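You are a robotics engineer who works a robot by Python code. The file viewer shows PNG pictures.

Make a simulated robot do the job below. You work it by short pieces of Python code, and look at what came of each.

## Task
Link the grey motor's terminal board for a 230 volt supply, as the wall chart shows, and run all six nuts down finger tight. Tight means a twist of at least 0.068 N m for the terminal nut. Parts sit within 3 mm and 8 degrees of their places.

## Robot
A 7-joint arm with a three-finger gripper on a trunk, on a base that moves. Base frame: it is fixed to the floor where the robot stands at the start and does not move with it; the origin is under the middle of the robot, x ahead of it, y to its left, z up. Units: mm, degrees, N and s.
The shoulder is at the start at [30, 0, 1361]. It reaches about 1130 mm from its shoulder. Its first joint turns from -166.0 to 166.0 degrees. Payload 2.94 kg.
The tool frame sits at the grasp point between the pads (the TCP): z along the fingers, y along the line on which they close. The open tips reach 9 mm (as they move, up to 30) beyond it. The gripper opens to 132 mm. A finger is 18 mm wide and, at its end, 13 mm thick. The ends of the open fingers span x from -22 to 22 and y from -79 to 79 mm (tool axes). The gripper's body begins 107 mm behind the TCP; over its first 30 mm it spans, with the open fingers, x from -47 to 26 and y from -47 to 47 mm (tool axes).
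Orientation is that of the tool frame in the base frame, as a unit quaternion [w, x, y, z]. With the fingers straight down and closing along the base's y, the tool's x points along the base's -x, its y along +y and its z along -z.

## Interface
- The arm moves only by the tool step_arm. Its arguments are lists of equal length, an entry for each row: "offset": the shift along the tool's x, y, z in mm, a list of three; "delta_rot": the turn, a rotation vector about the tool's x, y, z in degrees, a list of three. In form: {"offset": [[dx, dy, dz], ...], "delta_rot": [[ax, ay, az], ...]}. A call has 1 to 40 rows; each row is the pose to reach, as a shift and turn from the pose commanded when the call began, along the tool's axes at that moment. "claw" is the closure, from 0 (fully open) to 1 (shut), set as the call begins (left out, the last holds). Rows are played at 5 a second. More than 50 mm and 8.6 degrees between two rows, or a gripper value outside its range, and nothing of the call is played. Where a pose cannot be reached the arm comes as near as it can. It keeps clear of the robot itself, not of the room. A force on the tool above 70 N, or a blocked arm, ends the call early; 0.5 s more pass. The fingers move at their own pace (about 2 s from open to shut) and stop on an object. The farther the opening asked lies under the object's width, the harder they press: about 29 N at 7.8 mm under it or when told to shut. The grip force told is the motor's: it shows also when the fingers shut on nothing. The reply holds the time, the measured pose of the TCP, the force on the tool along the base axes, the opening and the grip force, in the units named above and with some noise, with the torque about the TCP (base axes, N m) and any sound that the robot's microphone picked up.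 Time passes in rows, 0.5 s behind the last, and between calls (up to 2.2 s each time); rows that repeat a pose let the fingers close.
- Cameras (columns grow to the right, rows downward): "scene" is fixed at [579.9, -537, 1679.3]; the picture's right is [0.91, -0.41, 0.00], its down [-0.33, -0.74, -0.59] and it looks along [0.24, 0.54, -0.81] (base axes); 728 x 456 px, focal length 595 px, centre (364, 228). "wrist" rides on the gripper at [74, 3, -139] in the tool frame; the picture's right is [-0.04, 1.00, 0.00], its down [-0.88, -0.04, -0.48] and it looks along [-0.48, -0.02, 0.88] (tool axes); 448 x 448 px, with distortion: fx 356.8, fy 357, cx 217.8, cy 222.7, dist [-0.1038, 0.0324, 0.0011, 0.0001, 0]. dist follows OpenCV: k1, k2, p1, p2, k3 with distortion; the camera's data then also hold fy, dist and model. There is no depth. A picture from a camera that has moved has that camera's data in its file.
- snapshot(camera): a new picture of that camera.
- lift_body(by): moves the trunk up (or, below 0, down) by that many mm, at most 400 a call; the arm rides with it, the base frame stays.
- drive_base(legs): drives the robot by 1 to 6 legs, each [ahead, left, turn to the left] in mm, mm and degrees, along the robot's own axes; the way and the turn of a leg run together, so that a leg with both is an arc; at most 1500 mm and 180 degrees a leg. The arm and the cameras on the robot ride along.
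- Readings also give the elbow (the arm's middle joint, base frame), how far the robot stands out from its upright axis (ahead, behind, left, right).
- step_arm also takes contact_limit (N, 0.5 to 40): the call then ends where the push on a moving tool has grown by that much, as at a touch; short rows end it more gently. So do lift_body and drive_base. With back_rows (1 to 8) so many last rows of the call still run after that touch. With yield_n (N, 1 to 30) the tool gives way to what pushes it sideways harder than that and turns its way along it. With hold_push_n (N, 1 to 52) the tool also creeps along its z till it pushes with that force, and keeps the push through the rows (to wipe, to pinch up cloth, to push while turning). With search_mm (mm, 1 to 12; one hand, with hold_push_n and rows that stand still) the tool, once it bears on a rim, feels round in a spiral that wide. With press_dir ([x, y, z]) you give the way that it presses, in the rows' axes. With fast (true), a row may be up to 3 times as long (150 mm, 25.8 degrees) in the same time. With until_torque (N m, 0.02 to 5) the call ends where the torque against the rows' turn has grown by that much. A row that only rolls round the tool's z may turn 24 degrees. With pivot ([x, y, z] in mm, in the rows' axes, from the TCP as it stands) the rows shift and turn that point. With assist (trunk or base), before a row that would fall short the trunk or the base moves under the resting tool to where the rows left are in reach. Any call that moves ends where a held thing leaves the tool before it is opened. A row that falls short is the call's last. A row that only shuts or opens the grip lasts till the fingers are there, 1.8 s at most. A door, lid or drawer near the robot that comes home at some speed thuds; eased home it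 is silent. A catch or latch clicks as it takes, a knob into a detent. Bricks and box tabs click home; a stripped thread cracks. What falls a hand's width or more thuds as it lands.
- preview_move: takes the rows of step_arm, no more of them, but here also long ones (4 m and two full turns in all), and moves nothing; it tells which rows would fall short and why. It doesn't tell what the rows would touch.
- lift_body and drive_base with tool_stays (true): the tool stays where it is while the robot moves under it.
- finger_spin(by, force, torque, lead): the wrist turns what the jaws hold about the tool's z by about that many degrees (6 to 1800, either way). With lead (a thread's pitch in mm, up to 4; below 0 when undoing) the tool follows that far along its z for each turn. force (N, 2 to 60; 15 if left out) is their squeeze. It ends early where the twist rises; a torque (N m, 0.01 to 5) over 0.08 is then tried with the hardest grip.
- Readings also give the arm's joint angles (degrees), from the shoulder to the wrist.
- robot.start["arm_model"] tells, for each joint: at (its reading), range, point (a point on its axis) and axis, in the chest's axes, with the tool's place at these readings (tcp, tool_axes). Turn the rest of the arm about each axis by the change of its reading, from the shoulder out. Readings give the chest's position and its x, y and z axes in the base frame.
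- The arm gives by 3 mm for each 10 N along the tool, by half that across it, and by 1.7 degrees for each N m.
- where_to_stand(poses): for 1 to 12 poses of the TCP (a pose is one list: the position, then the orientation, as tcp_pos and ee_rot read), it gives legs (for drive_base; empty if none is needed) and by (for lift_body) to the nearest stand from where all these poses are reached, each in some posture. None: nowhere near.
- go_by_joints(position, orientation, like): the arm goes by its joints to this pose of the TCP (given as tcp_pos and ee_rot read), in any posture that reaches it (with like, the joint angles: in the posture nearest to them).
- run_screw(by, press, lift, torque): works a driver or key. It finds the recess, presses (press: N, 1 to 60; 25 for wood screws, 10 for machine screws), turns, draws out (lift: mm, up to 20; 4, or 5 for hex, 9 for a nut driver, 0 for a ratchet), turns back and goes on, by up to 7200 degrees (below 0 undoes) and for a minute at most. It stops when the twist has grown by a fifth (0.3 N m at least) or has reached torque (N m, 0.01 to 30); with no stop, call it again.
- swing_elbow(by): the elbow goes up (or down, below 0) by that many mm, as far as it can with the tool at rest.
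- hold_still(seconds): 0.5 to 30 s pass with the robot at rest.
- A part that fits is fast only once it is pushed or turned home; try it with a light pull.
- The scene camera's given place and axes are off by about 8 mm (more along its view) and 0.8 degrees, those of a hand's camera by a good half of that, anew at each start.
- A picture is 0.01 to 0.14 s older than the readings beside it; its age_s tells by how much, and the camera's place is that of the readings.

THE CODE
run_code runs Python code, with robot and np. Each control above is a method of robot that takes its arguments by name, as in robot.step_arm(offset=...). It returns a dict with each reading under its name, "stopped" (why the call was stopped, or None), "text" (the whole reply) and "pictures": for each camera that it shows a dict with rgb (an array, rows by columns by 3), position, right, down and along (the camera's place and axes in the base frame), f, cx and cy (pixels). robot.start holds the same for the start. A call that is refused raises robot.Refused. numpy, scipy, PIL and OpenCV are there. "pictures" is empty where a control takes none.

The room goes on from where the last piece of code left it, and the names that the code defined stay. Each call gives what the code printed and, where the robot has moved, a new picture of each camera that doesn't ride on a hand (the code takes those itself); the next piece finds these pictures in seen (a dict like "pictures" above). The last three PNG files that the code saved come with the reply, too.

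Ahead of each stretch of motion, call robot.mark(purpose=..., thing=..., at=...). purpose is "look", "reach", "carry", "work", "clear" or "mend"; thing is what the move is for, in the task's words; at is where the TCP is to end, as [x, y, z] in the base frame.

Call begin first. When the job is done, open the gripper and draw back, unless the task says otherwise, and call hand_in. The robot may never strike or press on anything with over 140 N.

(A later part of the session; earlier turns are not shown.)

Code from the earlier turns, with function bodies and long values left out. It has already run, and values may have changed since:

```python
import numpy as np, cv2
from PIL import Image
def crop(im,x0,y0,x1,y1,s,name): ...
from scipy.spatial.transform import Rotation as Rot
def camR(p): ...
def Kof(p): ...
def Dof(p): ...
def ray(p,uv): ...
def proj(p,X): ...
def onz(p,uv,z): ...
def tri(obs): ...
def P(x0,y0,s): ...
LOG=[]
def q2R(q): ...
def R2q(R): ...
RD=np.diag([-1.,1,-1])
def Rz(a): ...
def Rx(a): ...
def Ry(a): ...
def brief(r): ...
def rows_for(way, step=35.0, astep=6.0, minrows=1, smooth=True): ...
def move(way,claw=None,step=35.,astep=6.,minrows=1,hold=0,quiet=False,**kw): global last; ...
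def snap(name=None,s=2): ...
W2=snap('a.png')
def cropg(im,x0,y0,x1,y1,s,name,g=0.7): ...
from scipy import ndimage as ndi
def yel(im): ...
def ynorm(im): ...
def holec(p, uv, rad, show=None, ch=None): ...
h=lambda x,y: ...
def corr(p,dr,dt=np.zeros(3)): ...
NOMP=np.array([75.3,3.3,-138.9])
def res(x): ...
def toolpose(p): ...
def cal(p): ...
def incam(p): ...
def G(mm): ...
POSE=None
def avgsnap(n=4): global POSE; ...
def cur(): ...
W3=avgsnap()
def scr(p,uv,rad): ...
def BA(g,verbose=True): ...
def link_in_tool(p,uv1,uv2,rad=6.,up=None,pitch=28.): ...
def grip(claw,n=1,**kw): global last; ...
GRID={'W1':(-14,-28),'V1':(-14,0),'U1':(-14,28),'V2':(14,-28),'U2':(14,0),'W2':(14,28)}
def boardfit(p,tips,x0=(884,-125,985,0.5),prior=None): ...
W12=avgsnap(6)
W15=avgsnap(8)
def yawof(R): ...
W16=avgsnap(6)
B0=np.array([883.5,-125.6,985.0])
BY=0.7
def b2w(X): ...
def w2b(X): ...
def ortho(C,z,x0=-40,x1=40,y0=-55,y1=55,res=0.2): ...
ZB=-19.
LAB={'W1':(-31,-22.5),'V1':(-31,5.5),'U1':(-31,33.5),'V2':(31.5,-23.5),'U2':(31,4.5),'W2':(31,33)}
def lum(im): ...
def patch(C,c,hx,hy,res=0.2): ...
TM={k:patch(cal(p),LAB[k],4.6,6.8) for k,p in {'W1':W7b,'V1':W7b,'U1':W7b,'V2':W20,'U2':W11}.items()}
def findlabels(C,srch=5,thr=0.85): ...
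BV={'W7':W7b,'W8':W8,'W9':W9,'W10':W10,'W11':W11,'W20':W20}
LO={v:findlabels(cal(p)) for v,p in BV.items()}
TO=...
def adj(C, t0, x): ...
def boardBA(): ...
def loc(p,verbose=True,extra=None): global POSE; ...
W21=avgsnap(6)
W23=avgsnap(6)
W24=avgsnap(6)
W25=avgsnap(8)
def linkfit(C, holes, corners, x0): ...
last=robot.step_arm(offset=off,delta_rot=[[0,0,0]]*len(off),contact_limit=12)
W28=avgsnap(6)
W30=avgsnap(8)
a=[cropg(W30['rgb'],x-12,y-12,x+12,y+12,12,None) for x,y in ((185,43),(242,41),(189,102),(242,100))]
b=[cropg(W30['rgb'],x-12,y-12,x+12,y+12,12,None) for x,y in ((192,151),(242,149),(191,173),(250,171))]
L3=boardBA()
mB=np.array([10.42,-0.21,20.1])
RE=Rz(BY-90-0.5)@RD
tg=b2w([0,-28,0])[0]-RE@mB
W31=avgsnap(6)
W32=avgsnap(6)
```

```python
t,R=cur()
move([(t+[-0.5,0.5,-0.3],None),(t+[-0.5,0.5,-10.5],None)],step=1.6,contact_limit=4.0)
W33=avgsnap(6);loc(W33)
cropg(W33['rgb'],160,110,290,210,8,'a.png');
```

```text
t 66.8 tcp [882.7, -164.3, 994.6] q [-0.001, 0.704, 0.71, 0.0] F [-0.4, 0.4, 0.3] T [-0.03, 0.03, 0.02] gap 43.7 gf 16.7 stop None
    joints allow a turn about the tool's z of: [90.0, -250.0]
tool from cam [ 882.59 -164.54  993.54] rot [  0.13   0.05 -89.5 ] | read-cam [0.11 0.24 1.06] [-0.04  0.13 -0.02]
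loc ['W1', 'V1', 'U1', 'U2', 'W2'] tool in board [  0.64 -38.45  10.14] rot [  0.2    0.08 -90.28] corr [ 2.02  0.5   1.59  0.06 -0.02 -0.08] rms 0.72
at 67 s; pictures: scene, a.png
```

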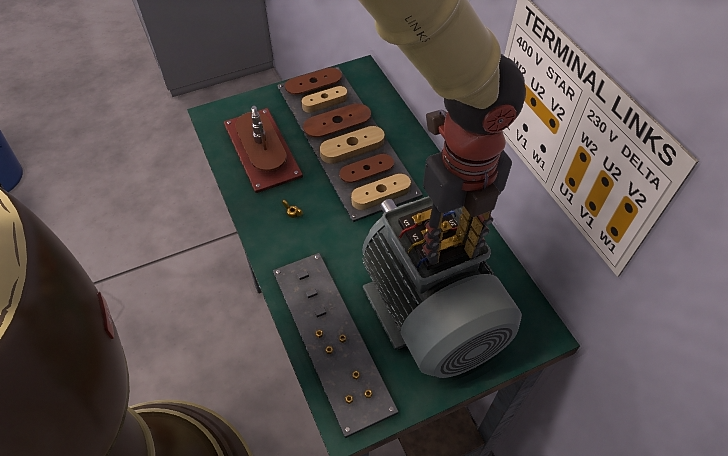

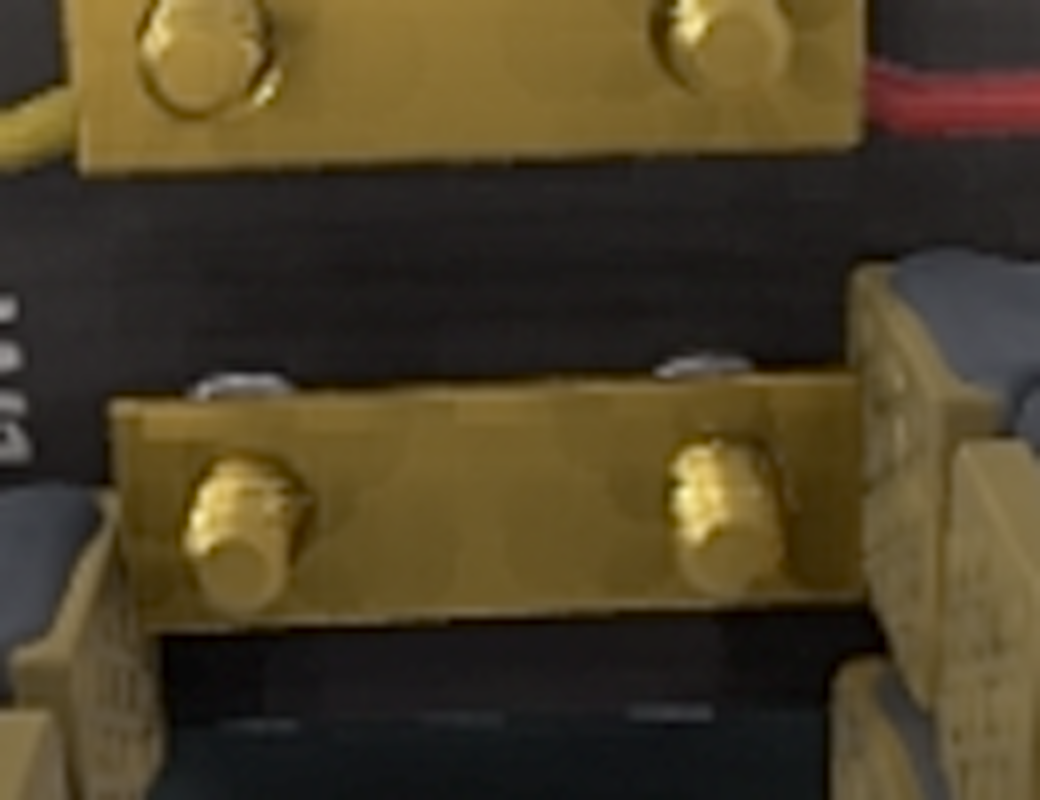

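```python
robot.mark(purpose='clear',thing='third link',at=[870,-160,1045])
grip(G(51))
t,R=cur()
move([(t+[0,0,22],None),(t+[-12,4,50],Rz(-78)@RD)],step=22)
W34=avgsnap(6);loc(W34)
cropg(W34['rgb'],110,20,340,220,5,'a.png');
a=[cropg(W16['rgb'],131,135,163,167,16,None),cropg(W16['rgb'],106,195,138,227,16,None)]
b=[cropg(W12['rgb'],134,134,166,166,16,None),cropg(W12['rgb'],101,189,133,221,16,None)]
Image.fromarray(np.vstack([np.hstack(a),np.hstack(b)])).save('b.png')
cropg(W28['rgb'],150,260,290,370,8,'c.png');
```

```text
t 68.4 tcp [883.7, -164.3, 993.3] q [-0.001, 0.704, 0.71, 0.0] F [-0.5, -1.2, 0.0] T [-0.02, -0.02, 0.02] gap 50.8 gf 0.0 stop None
    mean force: [-0.22, 0.22, -0.22] | joints allow a turn about the tool's z of: [90.0, -250.0]
t 69.8 tcp [870.5, -159.2, 1045.8] q [0.002, 0.631, 0.776, 0.0] F [0.4, -0.1, -0.9] T [-0.05, 0.04, 0.02] gap 50.8 gf 0.1 stop None
    joints allow a turn about the tool's z of: [100.0, -240.0]
tool from cam [ 869.11 -160.13 1046.53] rot [  0.2   -0.21 -78.2 ] | read-cam [ 1.39  0.93 -0.73] [-0.17  0.08 -0.04]
loc ['W1', 'V1', 'U1', 'U2', 'W2'] tool in board [-13.05 -33.39  60.87] rot [  0.23  -0.22 -78.88] corr [ 1.75  0.98 -0.66  0.01 -0.03  0.01] rms 0.51
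at 70 s; pictures: scene, a.png, b.png, c.png
```

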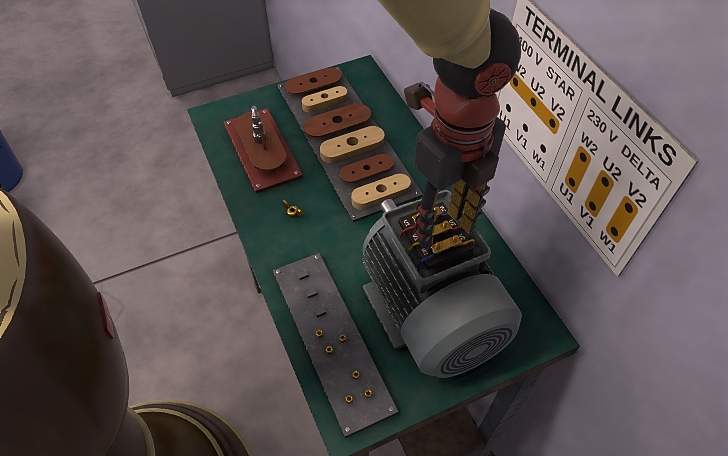

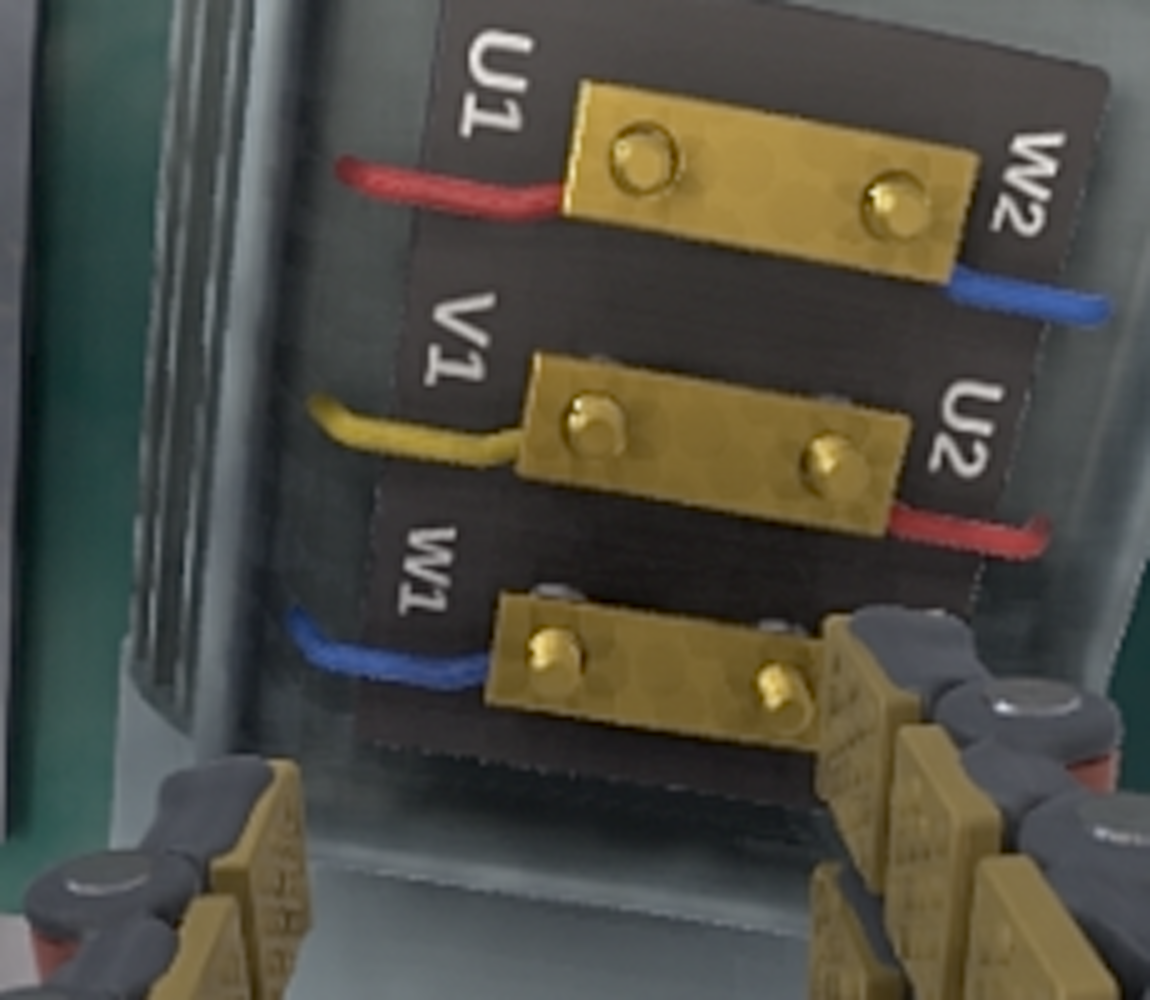

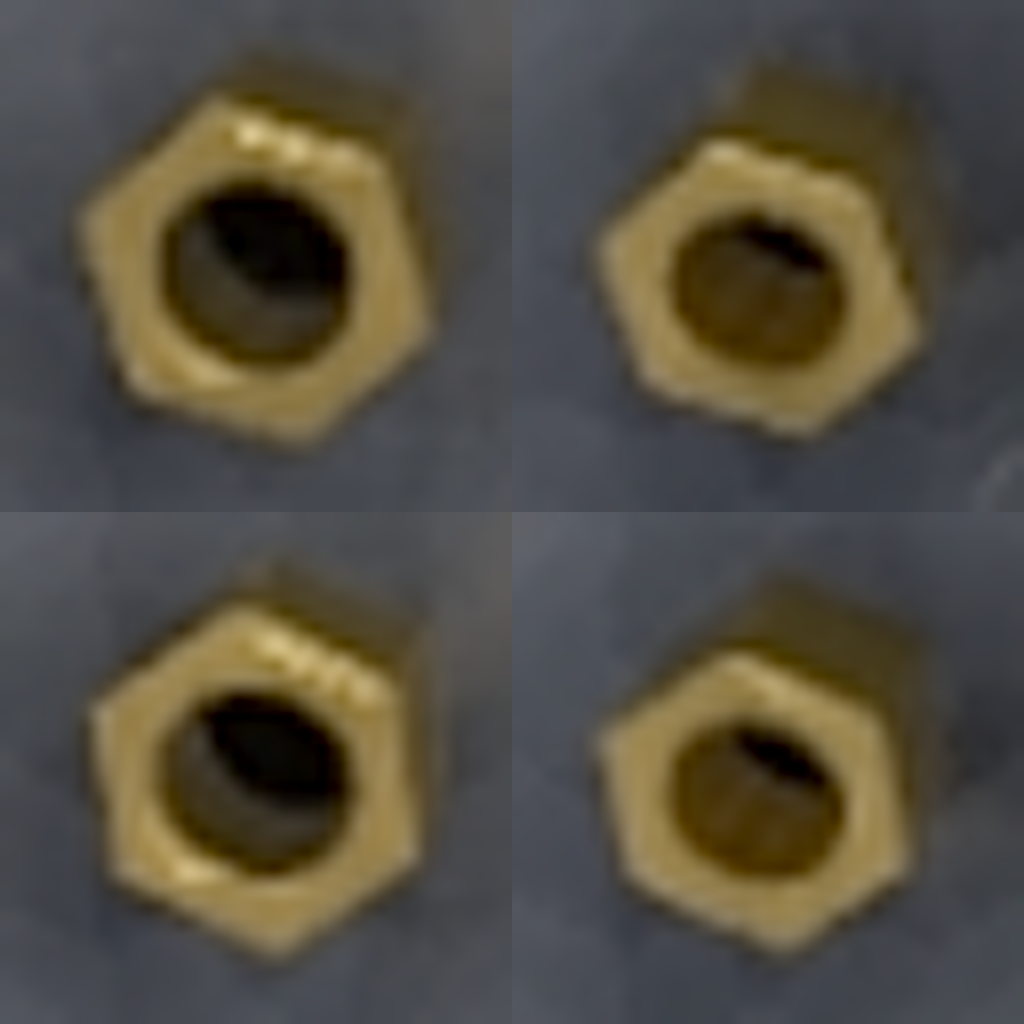

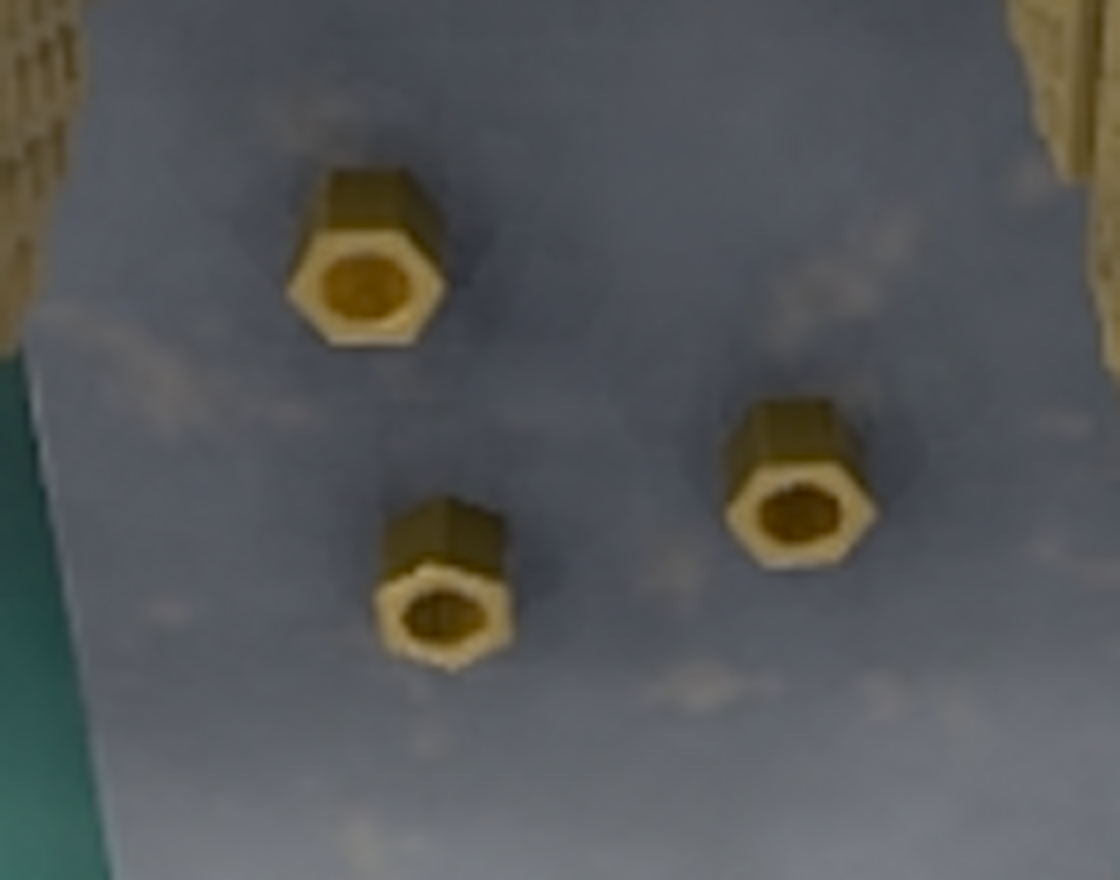

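```python
c=P(110,20,5); C=W34['C']
def onb(C,uv,z): return w2b(onz(C,uv,B0[2]+z))[0]
for nm,cs in {'U':((583,81),(980,156),(562,214),(950,286)),'V':((537,353),(911,414),(516,476),(885,538)),'W':((501,593),(485,702))}.items():
    print(nm,[onb(C,c(*u),-9)[:2] for u in cs])
c=P(150,260,8); cT=incam(W28)
for z in (19,20,21,22):
    hx=np.array([onz(cT,c(*u),z) for u in ((288,290),(324,228),(407,228),(447,287),(411,346),(329,346))])
    print(z,hx.mean(0),np.linalg.norm(hx-hx.mean(0),axis=1).mean()*2*np.cos(np.pi/6), [ (zz,round((onz(cT,c(366,169),zz)-onz(cT,c(365,229),z))[0],2)) for zz in (27,28,29,30)])
```

```text
U [array([-21.4 ,  34.94]), array([22.25, 35.05]), array([-21.35,  21.34]), array([22.45, 21.3 ])]
V [array([-21.64,   6.32]), array([21.61,  6.88]), array([-21.8 ,  -7.67]), array([22.15, -7.58])]
W [array([-21.39, -21.6 ]), array([-21.24, -35.33])]
19 [-63.28 -16.59  19.  ] 10.436226434899535 [(27, np.float64(-0.92)), (28, np.float64(-1.7)), (29, np.float64(-2.48)), (30, np.float64(-3.26))]
20 [-64.12 -16.7   20.  ] 10.502320332523968 [(27, np.float64(-0.11)), (28, np.float64(-0.89)), (29, np.float64(-1.67)), (30, np.float64(-2.44))]
21 [-64.97 -16.8   21.  ] 10.568414230148422 [(27, np.float64(0.7)), (28, np.float64(-0.08)), (29, np.float64(-0.85)), (30, np.float64(-1.63))]
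22 [-65.81 -16.91  22.  ] 10.63450812777286 [(27, np.float64(1.51)), (28, np.float64(0.74)), (29, np.float64(-0.04)), (30, np.float64(-0.82))]
at 70 s; pictures: none, as the robot has not moved
```

```python
NOMP=NOMP-np.array([1.25,0.55,0.]); B0=B0+np.array([-1.25,0.55,0])
for nm,p in BV.items():
    p.pop('C',None); t,R=loc(p,verbose=False); print(nm,t-toolpose(p)[0],t-p['tcp'],end=' | ')
print()
from scipy.optimize import minimize
def nutscore_fn(C,z,mask=None):
    f=C['rgb'].astype(np.float32); Y=ndi.gaussian_filter((f[...,0]+f[...,1])/2-0.6*f[...,2],0.5)
    gx,gy=np.meshgrid(np.arange(-8,8.01,.25),np.arange(-8,8.01,.25),indexing='ij'); rr=np.hypot(gx,gy); m=rr<7.6
    gx,gy,rr=gx[m],gy[m],rr[m]
    d=np.max([gx*np.cos(a)+gy*np.sin(a) for a in np.radians(np.arange(30,390,60))],0)  # flats face +-y
    sg=lambda v:1/(1+np.exp(-v/0.22))
    T=sg(5.05-d)*sg(rr-3.0); T=T-T.mean(); T/=np.linalg.norm(T)
    def sc(x):
        ca,sa=np.cos(np.radians(x[2])),np.sin(np.radians(x[2]))
        uv=proj(C,np.c_[x[0]+ca*gx-sa*gy,x[1]+sa*gx+ca*gy,np.full(len(gx),z)])
        v=ndi.map_coordinates(Y,[uv[:,1],uv[:,0]],order=1); v=v-v.mean()
        return -(v@T)/np.linalg.norm(v)
    return sc
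def nutfit(C,xy,z,rng=2.):
    sc=nutscore_fn(C,z)
    g=[(sc([xy[0]+a,xy[1]+b,0]),a,b) for a in np.arange(-rng,rng+.1,1) for b in np.arange(-rng,rng+.1,1)]
    _,a,b=min(g); x=[xy[0]+a,xy[1]+b]
    y0=min((sc([*x,y]),y) for y in range(-30,30,10))[1]
    s=minimize(sc,[*x,y0],method='Nelder-Mead',options=dict(initial_simplex=np.array([*x,y0])+np.vstack([np.zeros(3),np.diag([.5,.5,6])]),xatol=.02,fatol=1e-5))
    return np.array([s.x[0],s.x[1],(s.x[2]+30)%60-30]),-s.fun
ZN=780.9
NUT0={'n1':(690.3,-118.5),'n2':(722.5,-142),'n3':(694.6,-152)}
C=cal(W2)
for k,uv in (('n4',h(95,245)),('n5',h(40,258)),('n6',h(33,206))): NUT0[k]=onz(C,uv,ZN)[:2]
NUT={}
for k,xy in NUT0.items():
    o=[]
    for nm,p in (('W2',W2),('W3',W3),('W15',W15),('W16',W16),('W25',W25),('W28',W28)):
        C=cal(p);uv=proj(C,[*xy,ZN])[0]
        if not(12<uv[0]<436 and 12<uv[1]<410): continue
        x,s=nutfit(C,xy,ZN,3)
        if s>0.7: o.append(x);print(k,nm,x,round(s,2))
    o=np.array(o); NUT[k]=np.r_[o[:,:2].mean(0),np.degrees(np.angle(np.exp(6j*np.radians(o[:,2])).mean()))/6]
print(NUT)
```

```text
W7 [ 0.69 -1.05 -0.28] [0.13 0.36 0.08] | W8 [-0.66  0.36  0.29] [ 0.56 -0.    0.81] | W9 [-0.42  0.13  0.04] [-0.08 -0.94  0.58] | W10 [1.13 0.21 0.48] [-0.77 -0.03 -0.23] | W11 [-0.26  0.69  0.26] [-0.72  0.11  2.5 ] | W20 [-0.28  0.24 -0.3 ] [-0.24 -0.52  0.5 ] | W21 [0.24 1.11 0.84] [0.06 1.25 1.43] | W23 [-0.41  0.31  0.85] [-0.48  0.68  1.5 ] | W24 [-0.26 -0.3  -0.1 ] [ 0.84 -0.59  0.2 ] | W30 [0.25 0.92 0.13] [-0.95  1.12  1.25] | 
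n1 W2 [ 689.56 -117.43    1.63] 0.91
n1 W3 [ 688.96 -117.46    3.62] 0.92
n1 W15 [ 689.96 -118.6     0.16] 0.94
n1 W16 [ 689.27 -117.12    0.53] 0.95
n1 W25 [ 690.88 -117.52    0.31] 0.81
n1 W28 [ 691.34 -118.43    2.1 ] 0.82
n2 W2 [ 721.42 -140.8     3.83] 0.88
n2 W3 [ 720.82 -140.82    2.93] 0.91
n2 W15 [ 721.78 -141.92    2.62] 0.93
n2 W16 [ 720.93 -140.42    0.5 ] 0.94
n2 W25 [ 722.54 -140.72    1.93] 0.92
n2 W28 [ 723.16 -141.77    1.64] 0.93
n3 W2 [ 693.85 -151.04  -28.05] 0.93
n3 W3 [ 693.28 -150.95  -28.41] 0.93
n3 W15 [ 694.26 -151.99  -26.35] 0.94
n3 W16 [ 693.47 -150.4   -25.23] 0.95
n3 W25 [ 694.95 -150.91  -26.9 ] 0.9
n3 W28 [ 695.44 -151.92  -25.48] 0.93
n4 W2 [ 716.43 -207.12   12.22] 0.9
n4 W15 [ 716.67 -208.23   13.13] 0.94
n4 W16 [ 715.82 -206.45   14.62] 0.93
n4 W25 [ 717.43 -206.94   14.61] 0.86
n4 W28 [ 718.   -208.31   12.82] 0.87
n5 W2 [ 721.82 -242.63  -24.6 ] 0.83
n5 W15 [ 721.96 -243.71  -28.7 ] 0.93
n5 W25 [ 722.61 -242.45  -25.5 ] 0.82
n6 W2 [ 691.41 -238.29   11.43] 0.89
n6 W15 [ 691.55 -239.3    12.79] 0.91
n6 W25 [ 692.32 -238.2    15.77] 0.82
{'n1': array([ 690.  , -117.76,    1.39]), 'n2': array([ 721.78, -141.08,    2.24]), 'n3': array([ 694.21, -151.2 ,  -26.74]), 'n4': array([ 716.87, -207.41,   13.48]), 'n5': array([ 722.13, -242.93,  -26.26]), 'n6': array([ 691.76, -238.59,   13.33])}
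at 70 s; pictures: none, as the robot has not moved
```

```python
def yawR(a): return Rz(a)@RD
def cur():
    if POSE is not None and POSE[0]==id(last): return POSE[1].copy(),POSE[2].copy()
    return np.array(last['tcp_pos'],float), q2R(last['ee_rot'])
def avgsnap(n=4,quiet=True):
    global POSE
    ps=[robot.snapshot(camera='wrist')['pictures']['wrist'] for _ in range(n)]
    p=dict(ps[0]); p['rgb']=np.mean([q['rgb'].astype(np.float32) for q in ps],0).round().astype(np.uint8)
    p['tcp']=np.array(last['tcp_pos']);p['rot']=np.array(last['ee_rot']);p['gap']=last['finger_gap']
    t,R=toolpose(p); tm=(t+p['tcp'])/2
    p['position']=p['position']+tm-t   # mean of the two noisy readings
    POSE=(id(last),tm,R); LOG.append(p)
    if not quiet: print('tool',tm,np.degrees(Rot.from_matrix(R@RD.T).as_rotvec()))
    return p
def brief(r):
    print('t',r.get('time_s'),'tcp',r.get('tcp_pos'),'yaw %.1f'%yawof(q2R(r['ee_rot'])),'F',r.get('wrist_force'),'T',r.get('wrist_torque'),'gap',r.get('finger_gap'),'gf',r.get('grasp_force'),'stop',r.get('stopped'))
    ex=[l for l in r['text'].split('\n') if l.split(':')[0] not in ('time_s','tcp_pos','ee_rot','wrist_force','wrist_torque','finger_gap','grasp_force','joint angles','elbow','trunk travel left (down, up)','robot x, y, heading','stands out','chest position','chest axes',"joints allow a turn about the tool's z of") and not l.startswith('stopped in')]
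    if ex: print('   ',' | '.join(ex))
n=NUT['n1']
robot.mark(purpose='reach',thing='first nut',at=[n[0],n[1],800])
move([([800,-140,1045],yawR(-50)),([712,-121,965],yawR(-10)),([n[0],n[1],880],yawR(n[2])),([n[0],n[1],816],yawR(n[2]))],claw=G(18),step=34,astep=6.3)
W35=avgsnap(6,False)
x,s=nutfit(cal(W35),n[:2],ZN);print(x,s)
cropg(W35['rgb'],160,120,290,240,8,'a.png');
```

```text
t 74.2 tcp [689.0, -118.4, 816.5] yaw 1.7 F [-0.4, 0.2, 0.2] T [-0.02, 0.01, 0.01] gap 17.8 gf 0.1 stop None
tool [ 689.65 -118.32  815.79] [0.05 0.33 1.62]
[ 690.7  -117.79    1.2 ] 0.9376387349894857
at 74 s; pictures: scene, a.png
```

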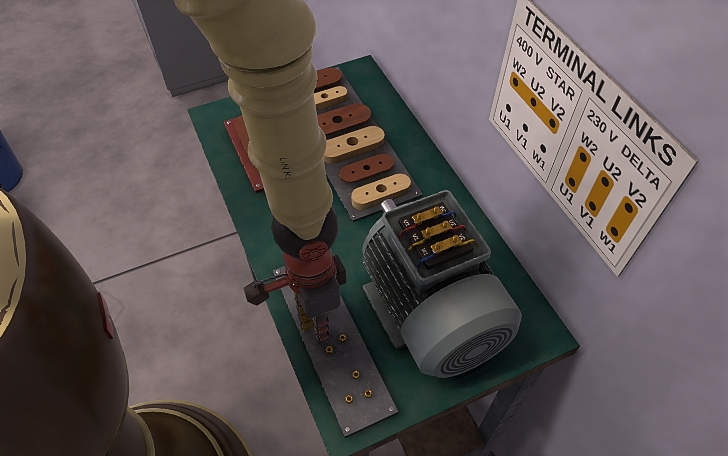

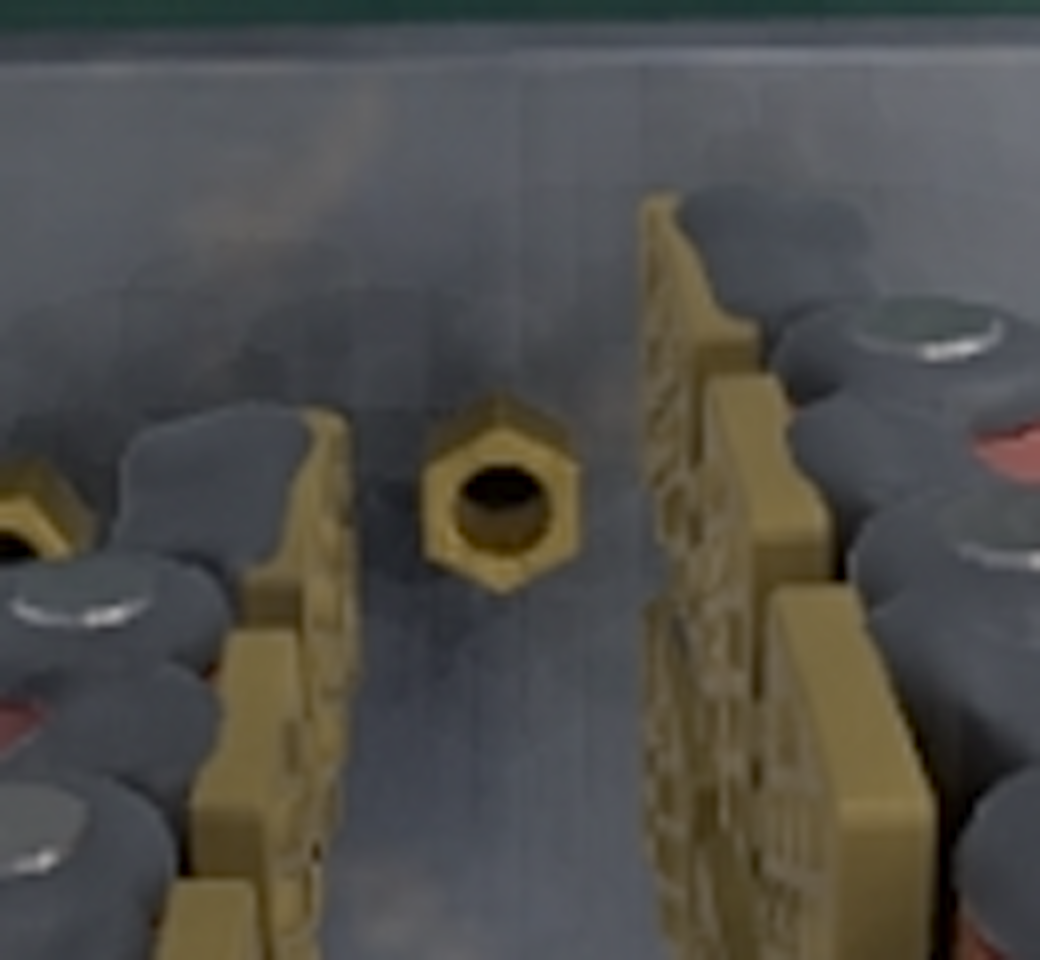

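```python
Rt=yawR(x[2])
tg=np.array([x[0],x[1],799.3])-Rt@np.array([0,0.8,0])
move([(tg+[0,0,6],Rt),(tg+[0,0,-3],Rt)],step=3.5,contact_limit=2.0)
W36=avgsnap(6,False)
cT=incam(W36)
for z in (17.5,18.5,19.5): print(z,nutfit(cT,(0,0.8),z))
cropg(W36['rgb'],160,120,290,240,8,'a.png');
```

```text
t 76.3 tcp [689.8, -119.5, 797.8] yaw 1.1 F [0.3, 0.9, 2.2] T [0.04, 0.02, -0.02] gap 17.8 gf 0.2 stop stopped in row 8: the force on the tool changed by as much as was asked; the commanded pose now lies on the row's line, as far along as the tool got
tool [ 689.74 -119.59  798.95] [-0.2   0.08  0.99]
17.5 (array([-0.1 ,  0.55, -0.33]), np.float64(0.9526548352782872))
18.5 (array([-0.55,  0.55, -0.26]), np.float64(0.951324753207751))
19.5 (array([-1.  ,  0.55, -0.32]), np.float64(0.9491606559087131))
at 76 s; pictures: scene, a.png
```

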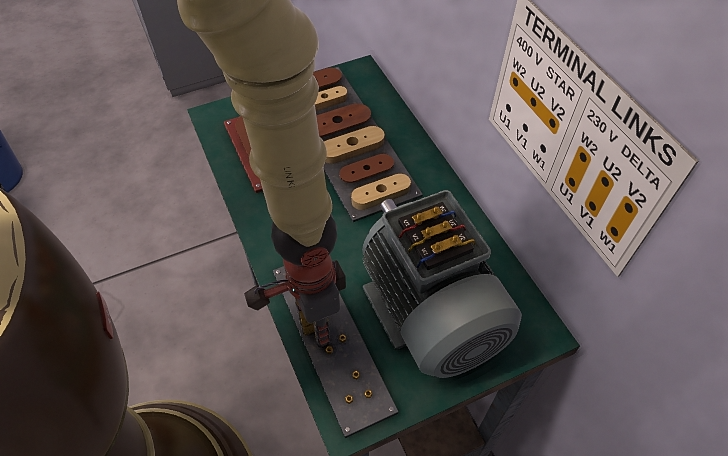

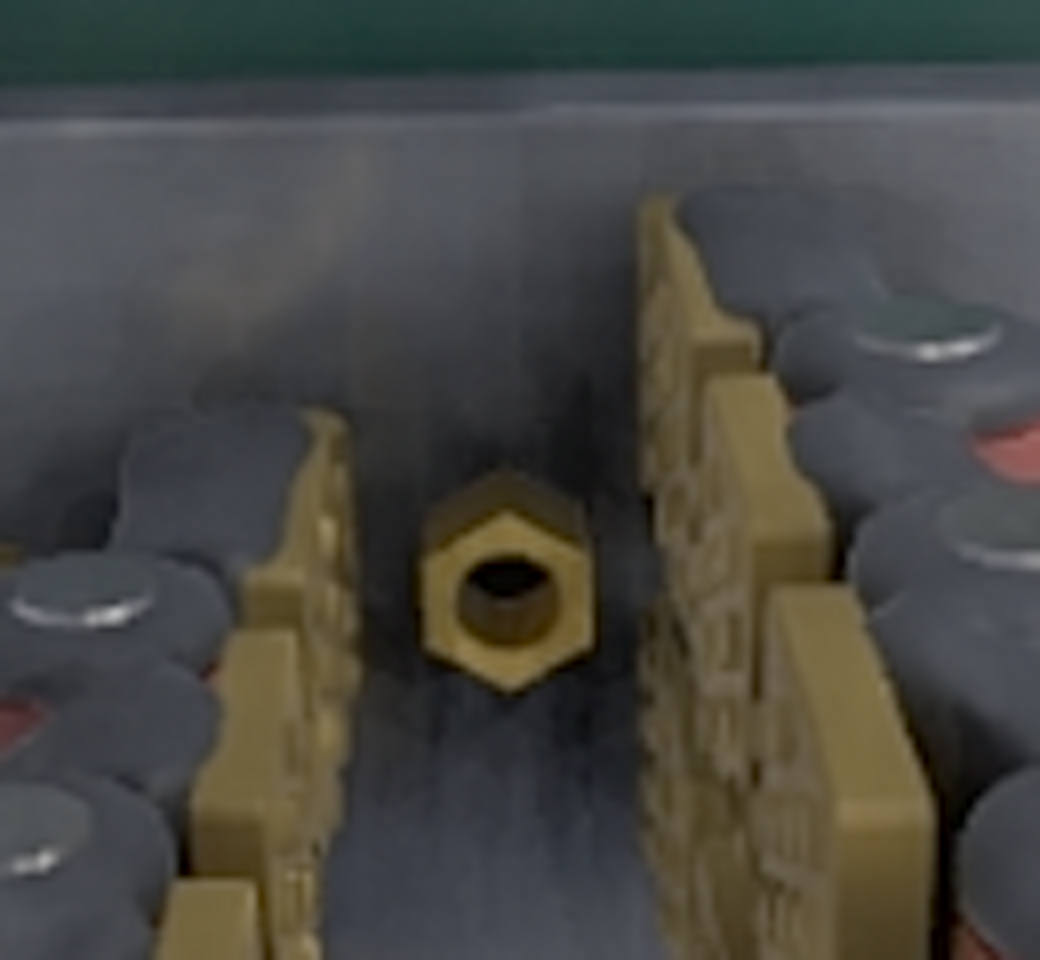

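```python
last=robot.step_arm(offset=[[-0.2,-0.1,-1.0]]*4,delta_rot=[[0,0,0]]*4,claw=G(3));brief(last)
W37=avgsnap(6,False)
cropg(W37['rgb'],180,150,270,240,11,'a.png');
```

```text
t 77.1 tcp [689.9, -119.5, 799.9] yaw 1.1 F [0.1, -0.1, 0.6] T [0.0, 0.02, 0.01] gap 7.7 gf 15.0 stop None
    mean force: [0.02, -0.1, 0.43]
tool [ 690.24 -119.23  800.65] [-0.23  0.01  1.03]
at 77 s; pictures: scene, a.png
```

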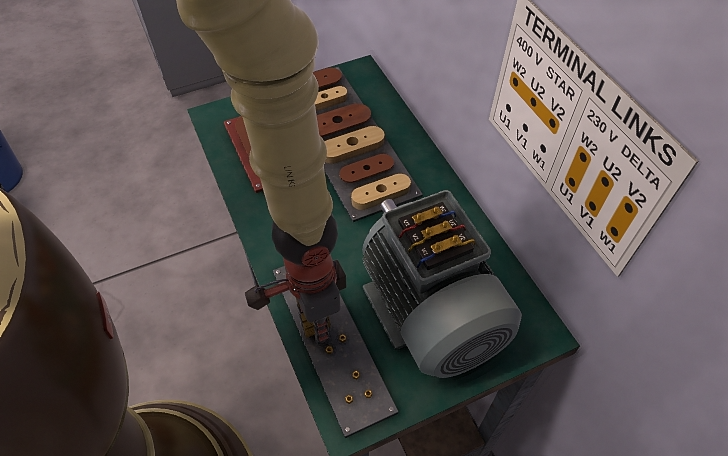

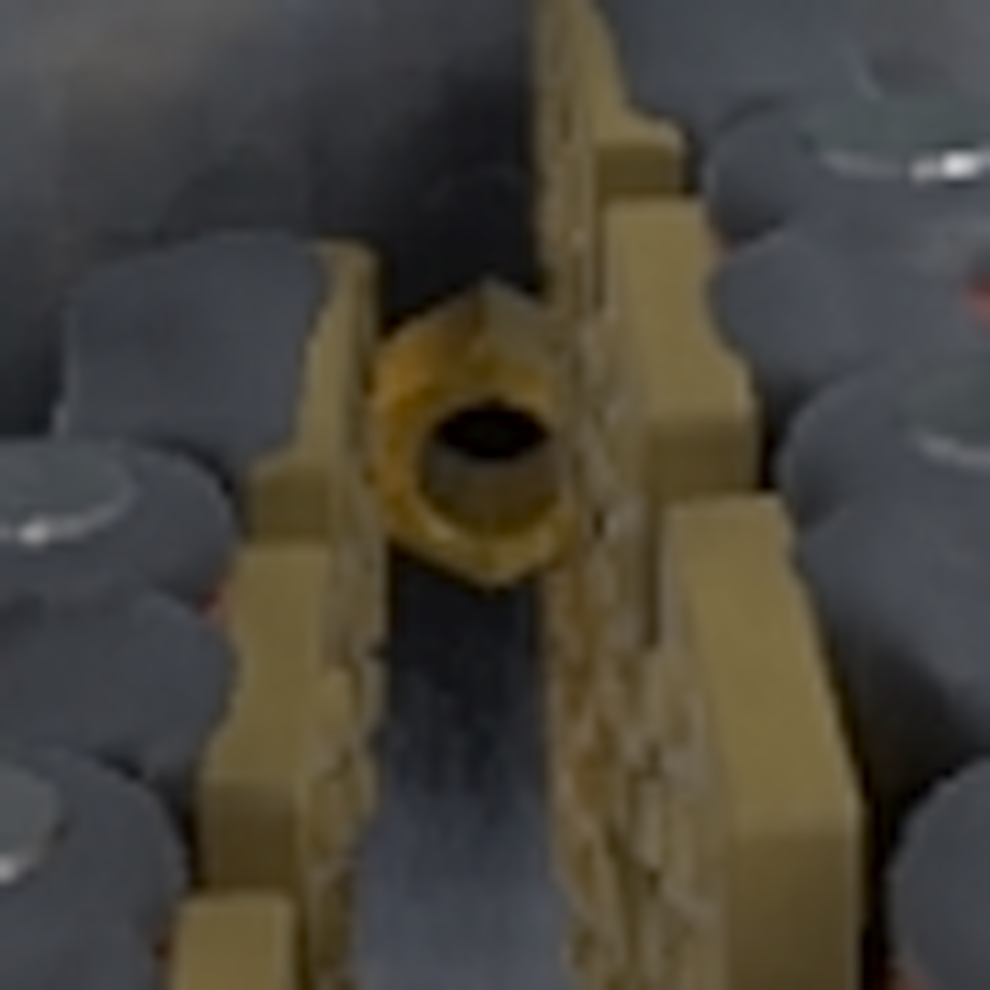

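```python
c=P(180,150,11); cT=incam(W37)
for z in (18,19,20): print(z,onz(cT,c(493,467),z),onz(cT,c(495,588),z),onz(cT,c(487,280),z+7))
robot.mark(purpose='carry',thing='first nut onto stud V1',at=[868,-125,1011])
t,R=cur()
move([(t+[0,0,20],None)],step=8)
W38=avgsnap(6)
assert last['finger_gap']>6.5
RS=yawR(BY+35)
mN=np.array([0,1.0,26.0])
tgV1=b2w([*GRID['V1'],0])[0]
move([(t+[3,0,60],None),([742,-121,975],yawR(15)),([815,-124,1042],yawR(30)),(tgV1-RS@mN+[0,0,14],RS)],step=36)
W39=avgsnap(8);loc(W39)
Image.fromarray(np.hstack([cropg(W38['rgb'],200,165,250,215,11,None),cropg(W39['rgb'],200,165,250,215,11,None)])).save('b.png')
cropg(W39['rgb'],130,90,330,260,5,'a.png');
```

```text
18 [ 0.96  1.23 18.  ] [-4.88  1.2  18.  ] [ 6.95  1.22 25.  ]
19 [ 0.52  1.24 19.  ] [-5.36  1.2  19.  ] [ 6.56  1.22 26.  ]
20 [ 0.08  1.25 20.  ] [-5.84  1.21 20.  ] [ 6.17  1.23 27.  ]
t 78.4 tcp [688.3, -119.4, 819.2] yaw 1.0 F [-0.2, 0.0, 0.4] T [0.01, 0.0, -0.01] gap 7.7 gf 14.8 stop None
t 81.2 tcp [869.9, -123.7, 1027.0] yaw 35.9 F [0.2, -0.3, -1.6] T [0.0, 0.01, -0.03] gap 7.7 gf 14.8 stop None
loc ['W1', 'U1', 'V2', 'W2'] tool in board [-12.18   1.6   42.6 ] rot [-0.45  0.26 35.26] corr [0.62 0.04 0.17 0.01 0.04 0.01] rms 0.42
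at 81 s; pictures: scene, b.png, a.png
```

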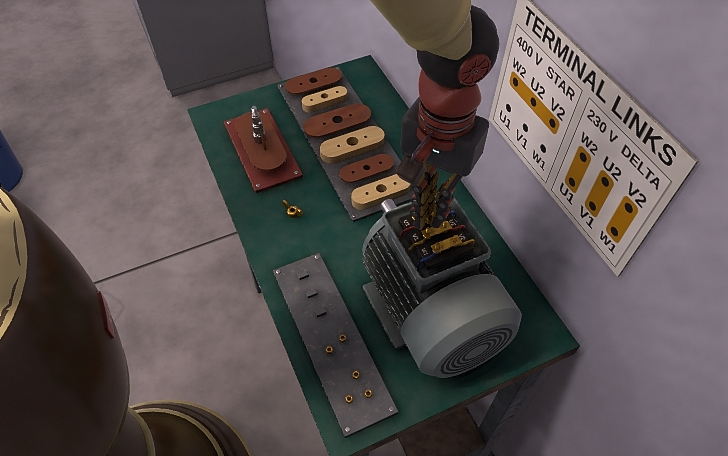

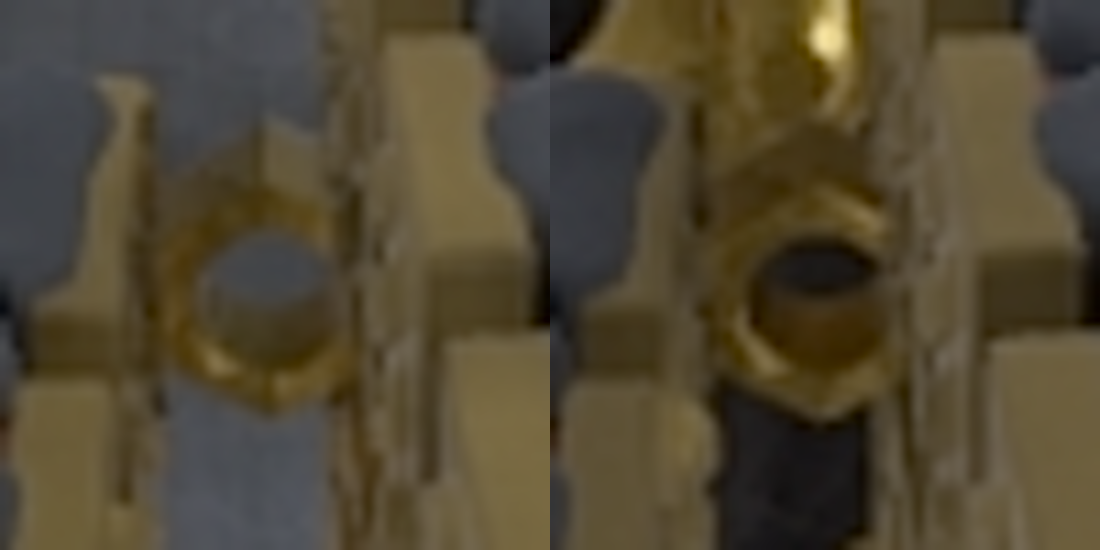

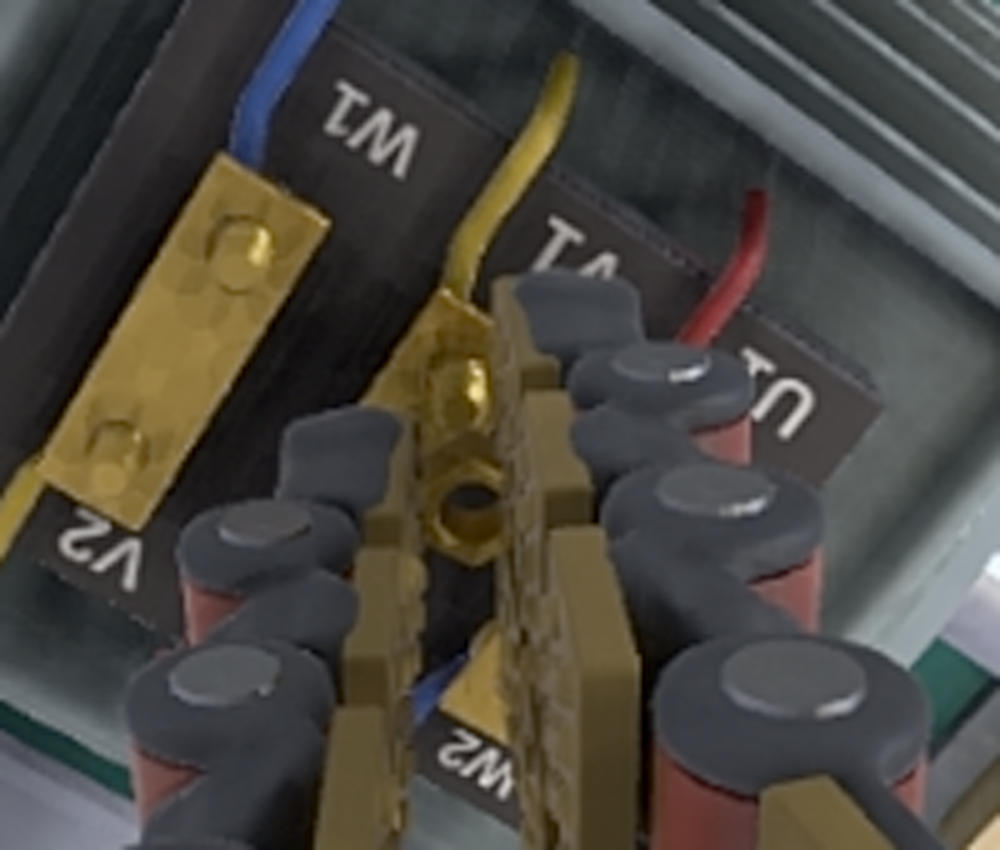

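```python
mN=np.array([0.15,1.23,26.7])
def nutpos(): 
    t,R=cur(); return w2b(t+R@mN)[0]
move([(tgV1-RS@mN+[0,0,2.5],RS)],step=8,contact_limit=3)
W40=avgsnap(8);loc(W40);print('nut bottom',nutpos())
cropg(W40['rgb'],130,110,310,250,6,'a.png');
```

```text
t 82.1 tcp [867.3, -126.0, 1012.6] yaw 35.4 F [0.3, 0.5, -0.5] T [-0.01, 0.01, 0.01] gap 7.7 gf 15.0 stop None
loc ['W1', 'U1', 'V2', 'W2'] tool in board [-13.94  -0.33  28.44] rot [ 0.31 -0.24 34.73] corr [0.99 0.44 0.52 0.01 0.03 0.04] rms 0.62
nut bottom [-14.71   0.76   1.74]
at 82 s; pictures: scene, a.png
```

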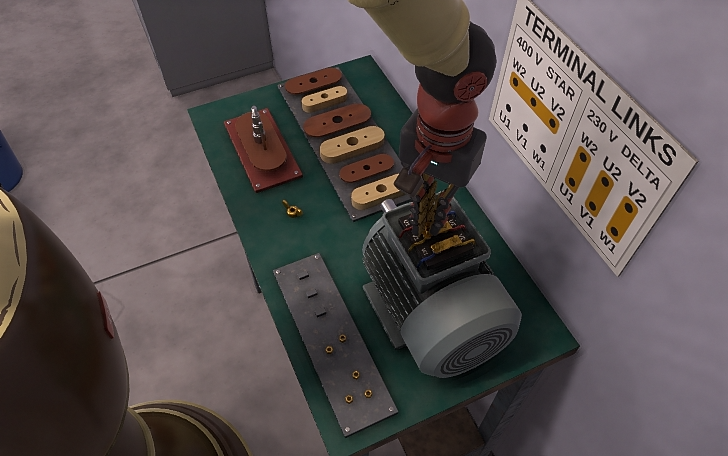

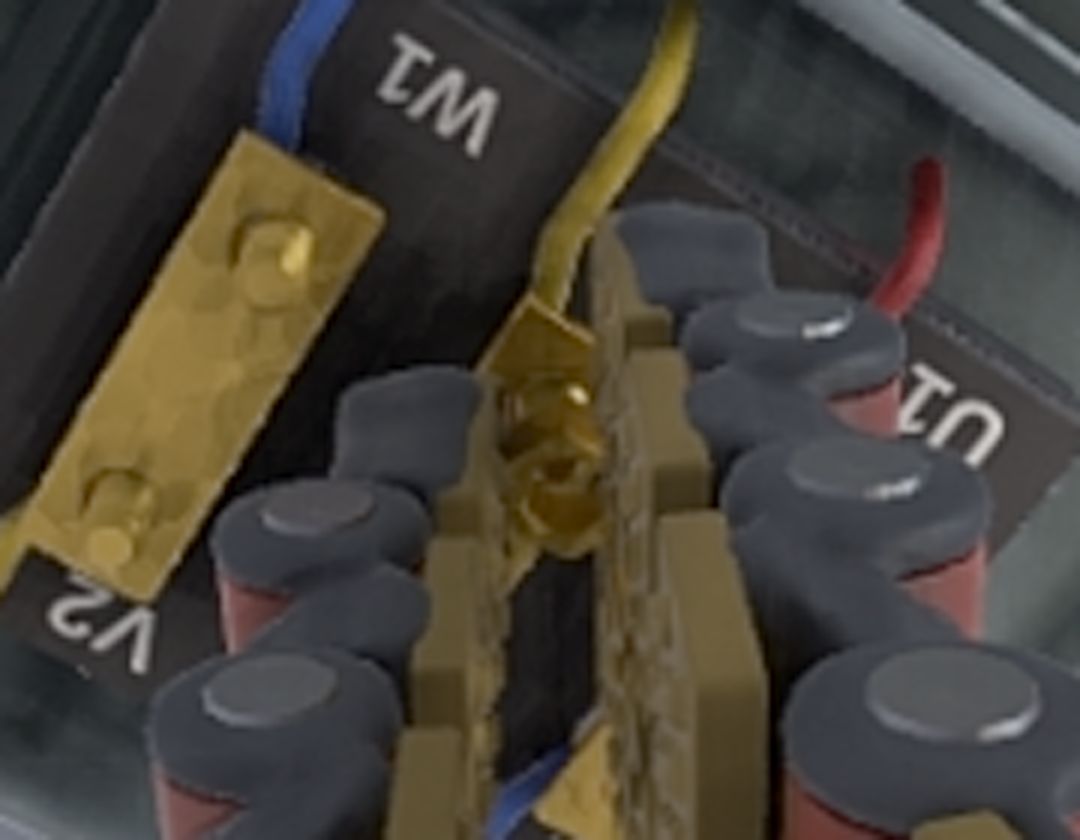

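```python
def rel(dw,rows=1,**kw):
    # shifts given in base axes, orientation as commanded
    global last
    t,R=cur(); dw=np.atleast_2d(np.array(dw,float))
    off=[[float(v) for v in R.T@d] for d in dw]
    last=robot.step_arm(offset=off,delta_rot=[[0,0,0]]*len(off),**kw);brief(last);return last
d=np.array([0.6,-0.65,0])
rel([d+[0,0,-0.3]]+[d+[0,0,-z] for z in (1,2,3,4,5)],contact_limit=2.0)
W41=avgsnap(8);loc(W41);print('nut bottom',nutpos())
cropg(W41['rgb'],190,160,260,220,14,'a.png');
```

```text
t 84.3 tcp [868.3, -125.8, 1006.6] yaw 35.4 F [1.1, 0.7, -0.6] T [0.03, 0.02, -0.02] gap 7.7 gf 15.0 stop stopped in row 6: the force on the tool changed by as much as was asked; the commanded pose now lies on the row's line, as far along as the tool got
loc ['W1', 'U1', 'V2', 'W2'] tool in board [-13.37  -1.05  22.52] rot [ 0.41 -0.33 34.79] corr [ 0.19 -0.4   0.45 -0.04  0.05  0.03] rms 0.76
nut bottom [-14.1    0.1   -4.18]
at 84 s; pictures: scene, a.png
```

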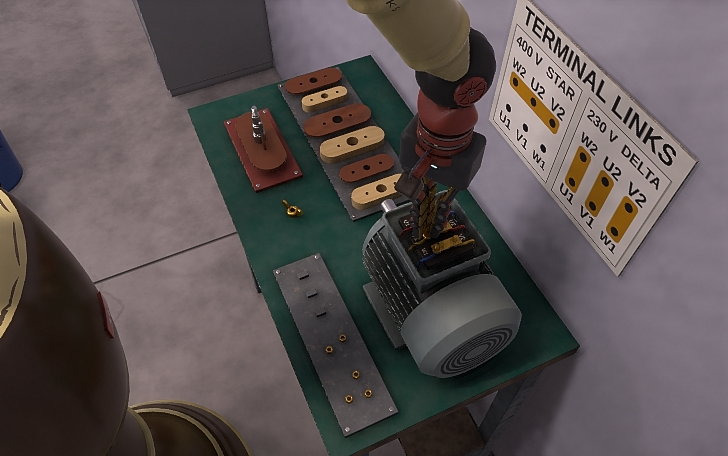

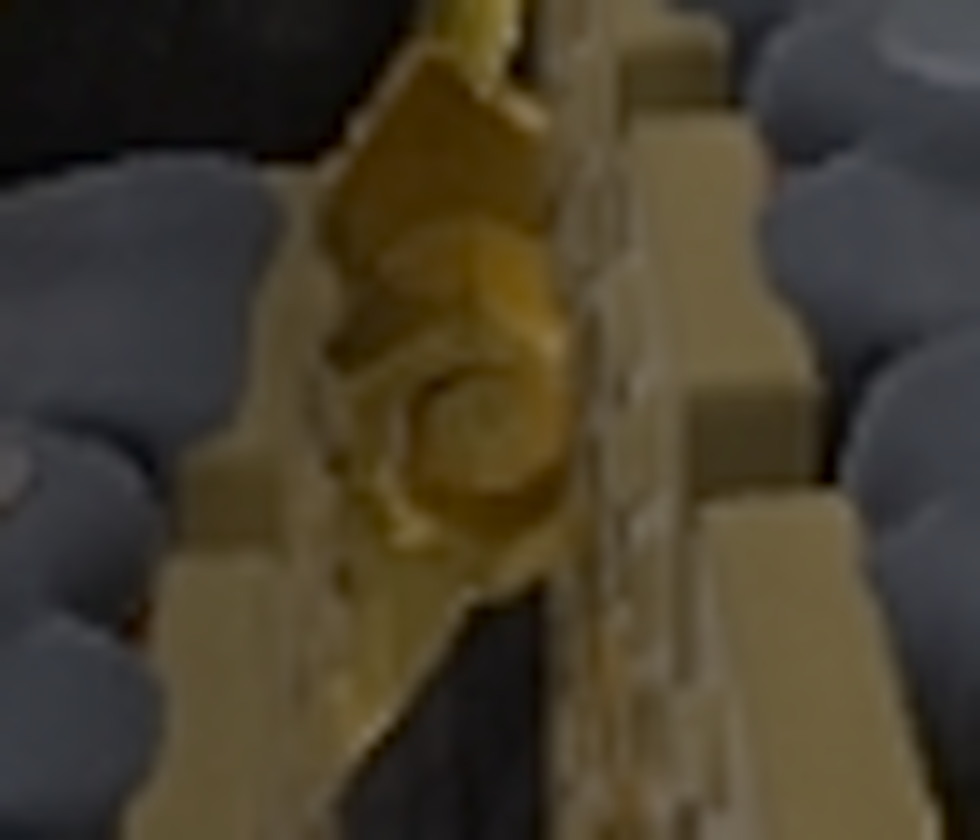

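```python
rel([[0.15,0.1,-z] for z in (0.6,1.2,1.8,2.4,3.0)],contact_limit=3.0)
W42=avgsnap(8);loc(W42);print('nut bottom',nutpos())
cropg(W42['rgb'],190,160,260,220,14,'a.png');
```

```text
t 85.2 tcp [868.4, -125.8, 1006.6] yaw 35.4 F [-2.4, 0.6, 2.7] T [0.05, 0.07, 0.01] gap 7.7 gf 14.9 stop stopped in row 2: the force on the tool changed by as much as was asked; the commanded pose now lies on the row's line, as far along as the tool got
loc ['W1', 'U1', 'V2', 'W2'] tool in board [-13.28  -1.07  22.52] rot [ 0.45 -0.24 34.79] corr [ 0.19 -0.43  0.44 -0.04  0.05  0.04] rms 0.73
nut bottom [-14.06   0.08  -4.17]
at 85 s; pictures: scene, a.png
```

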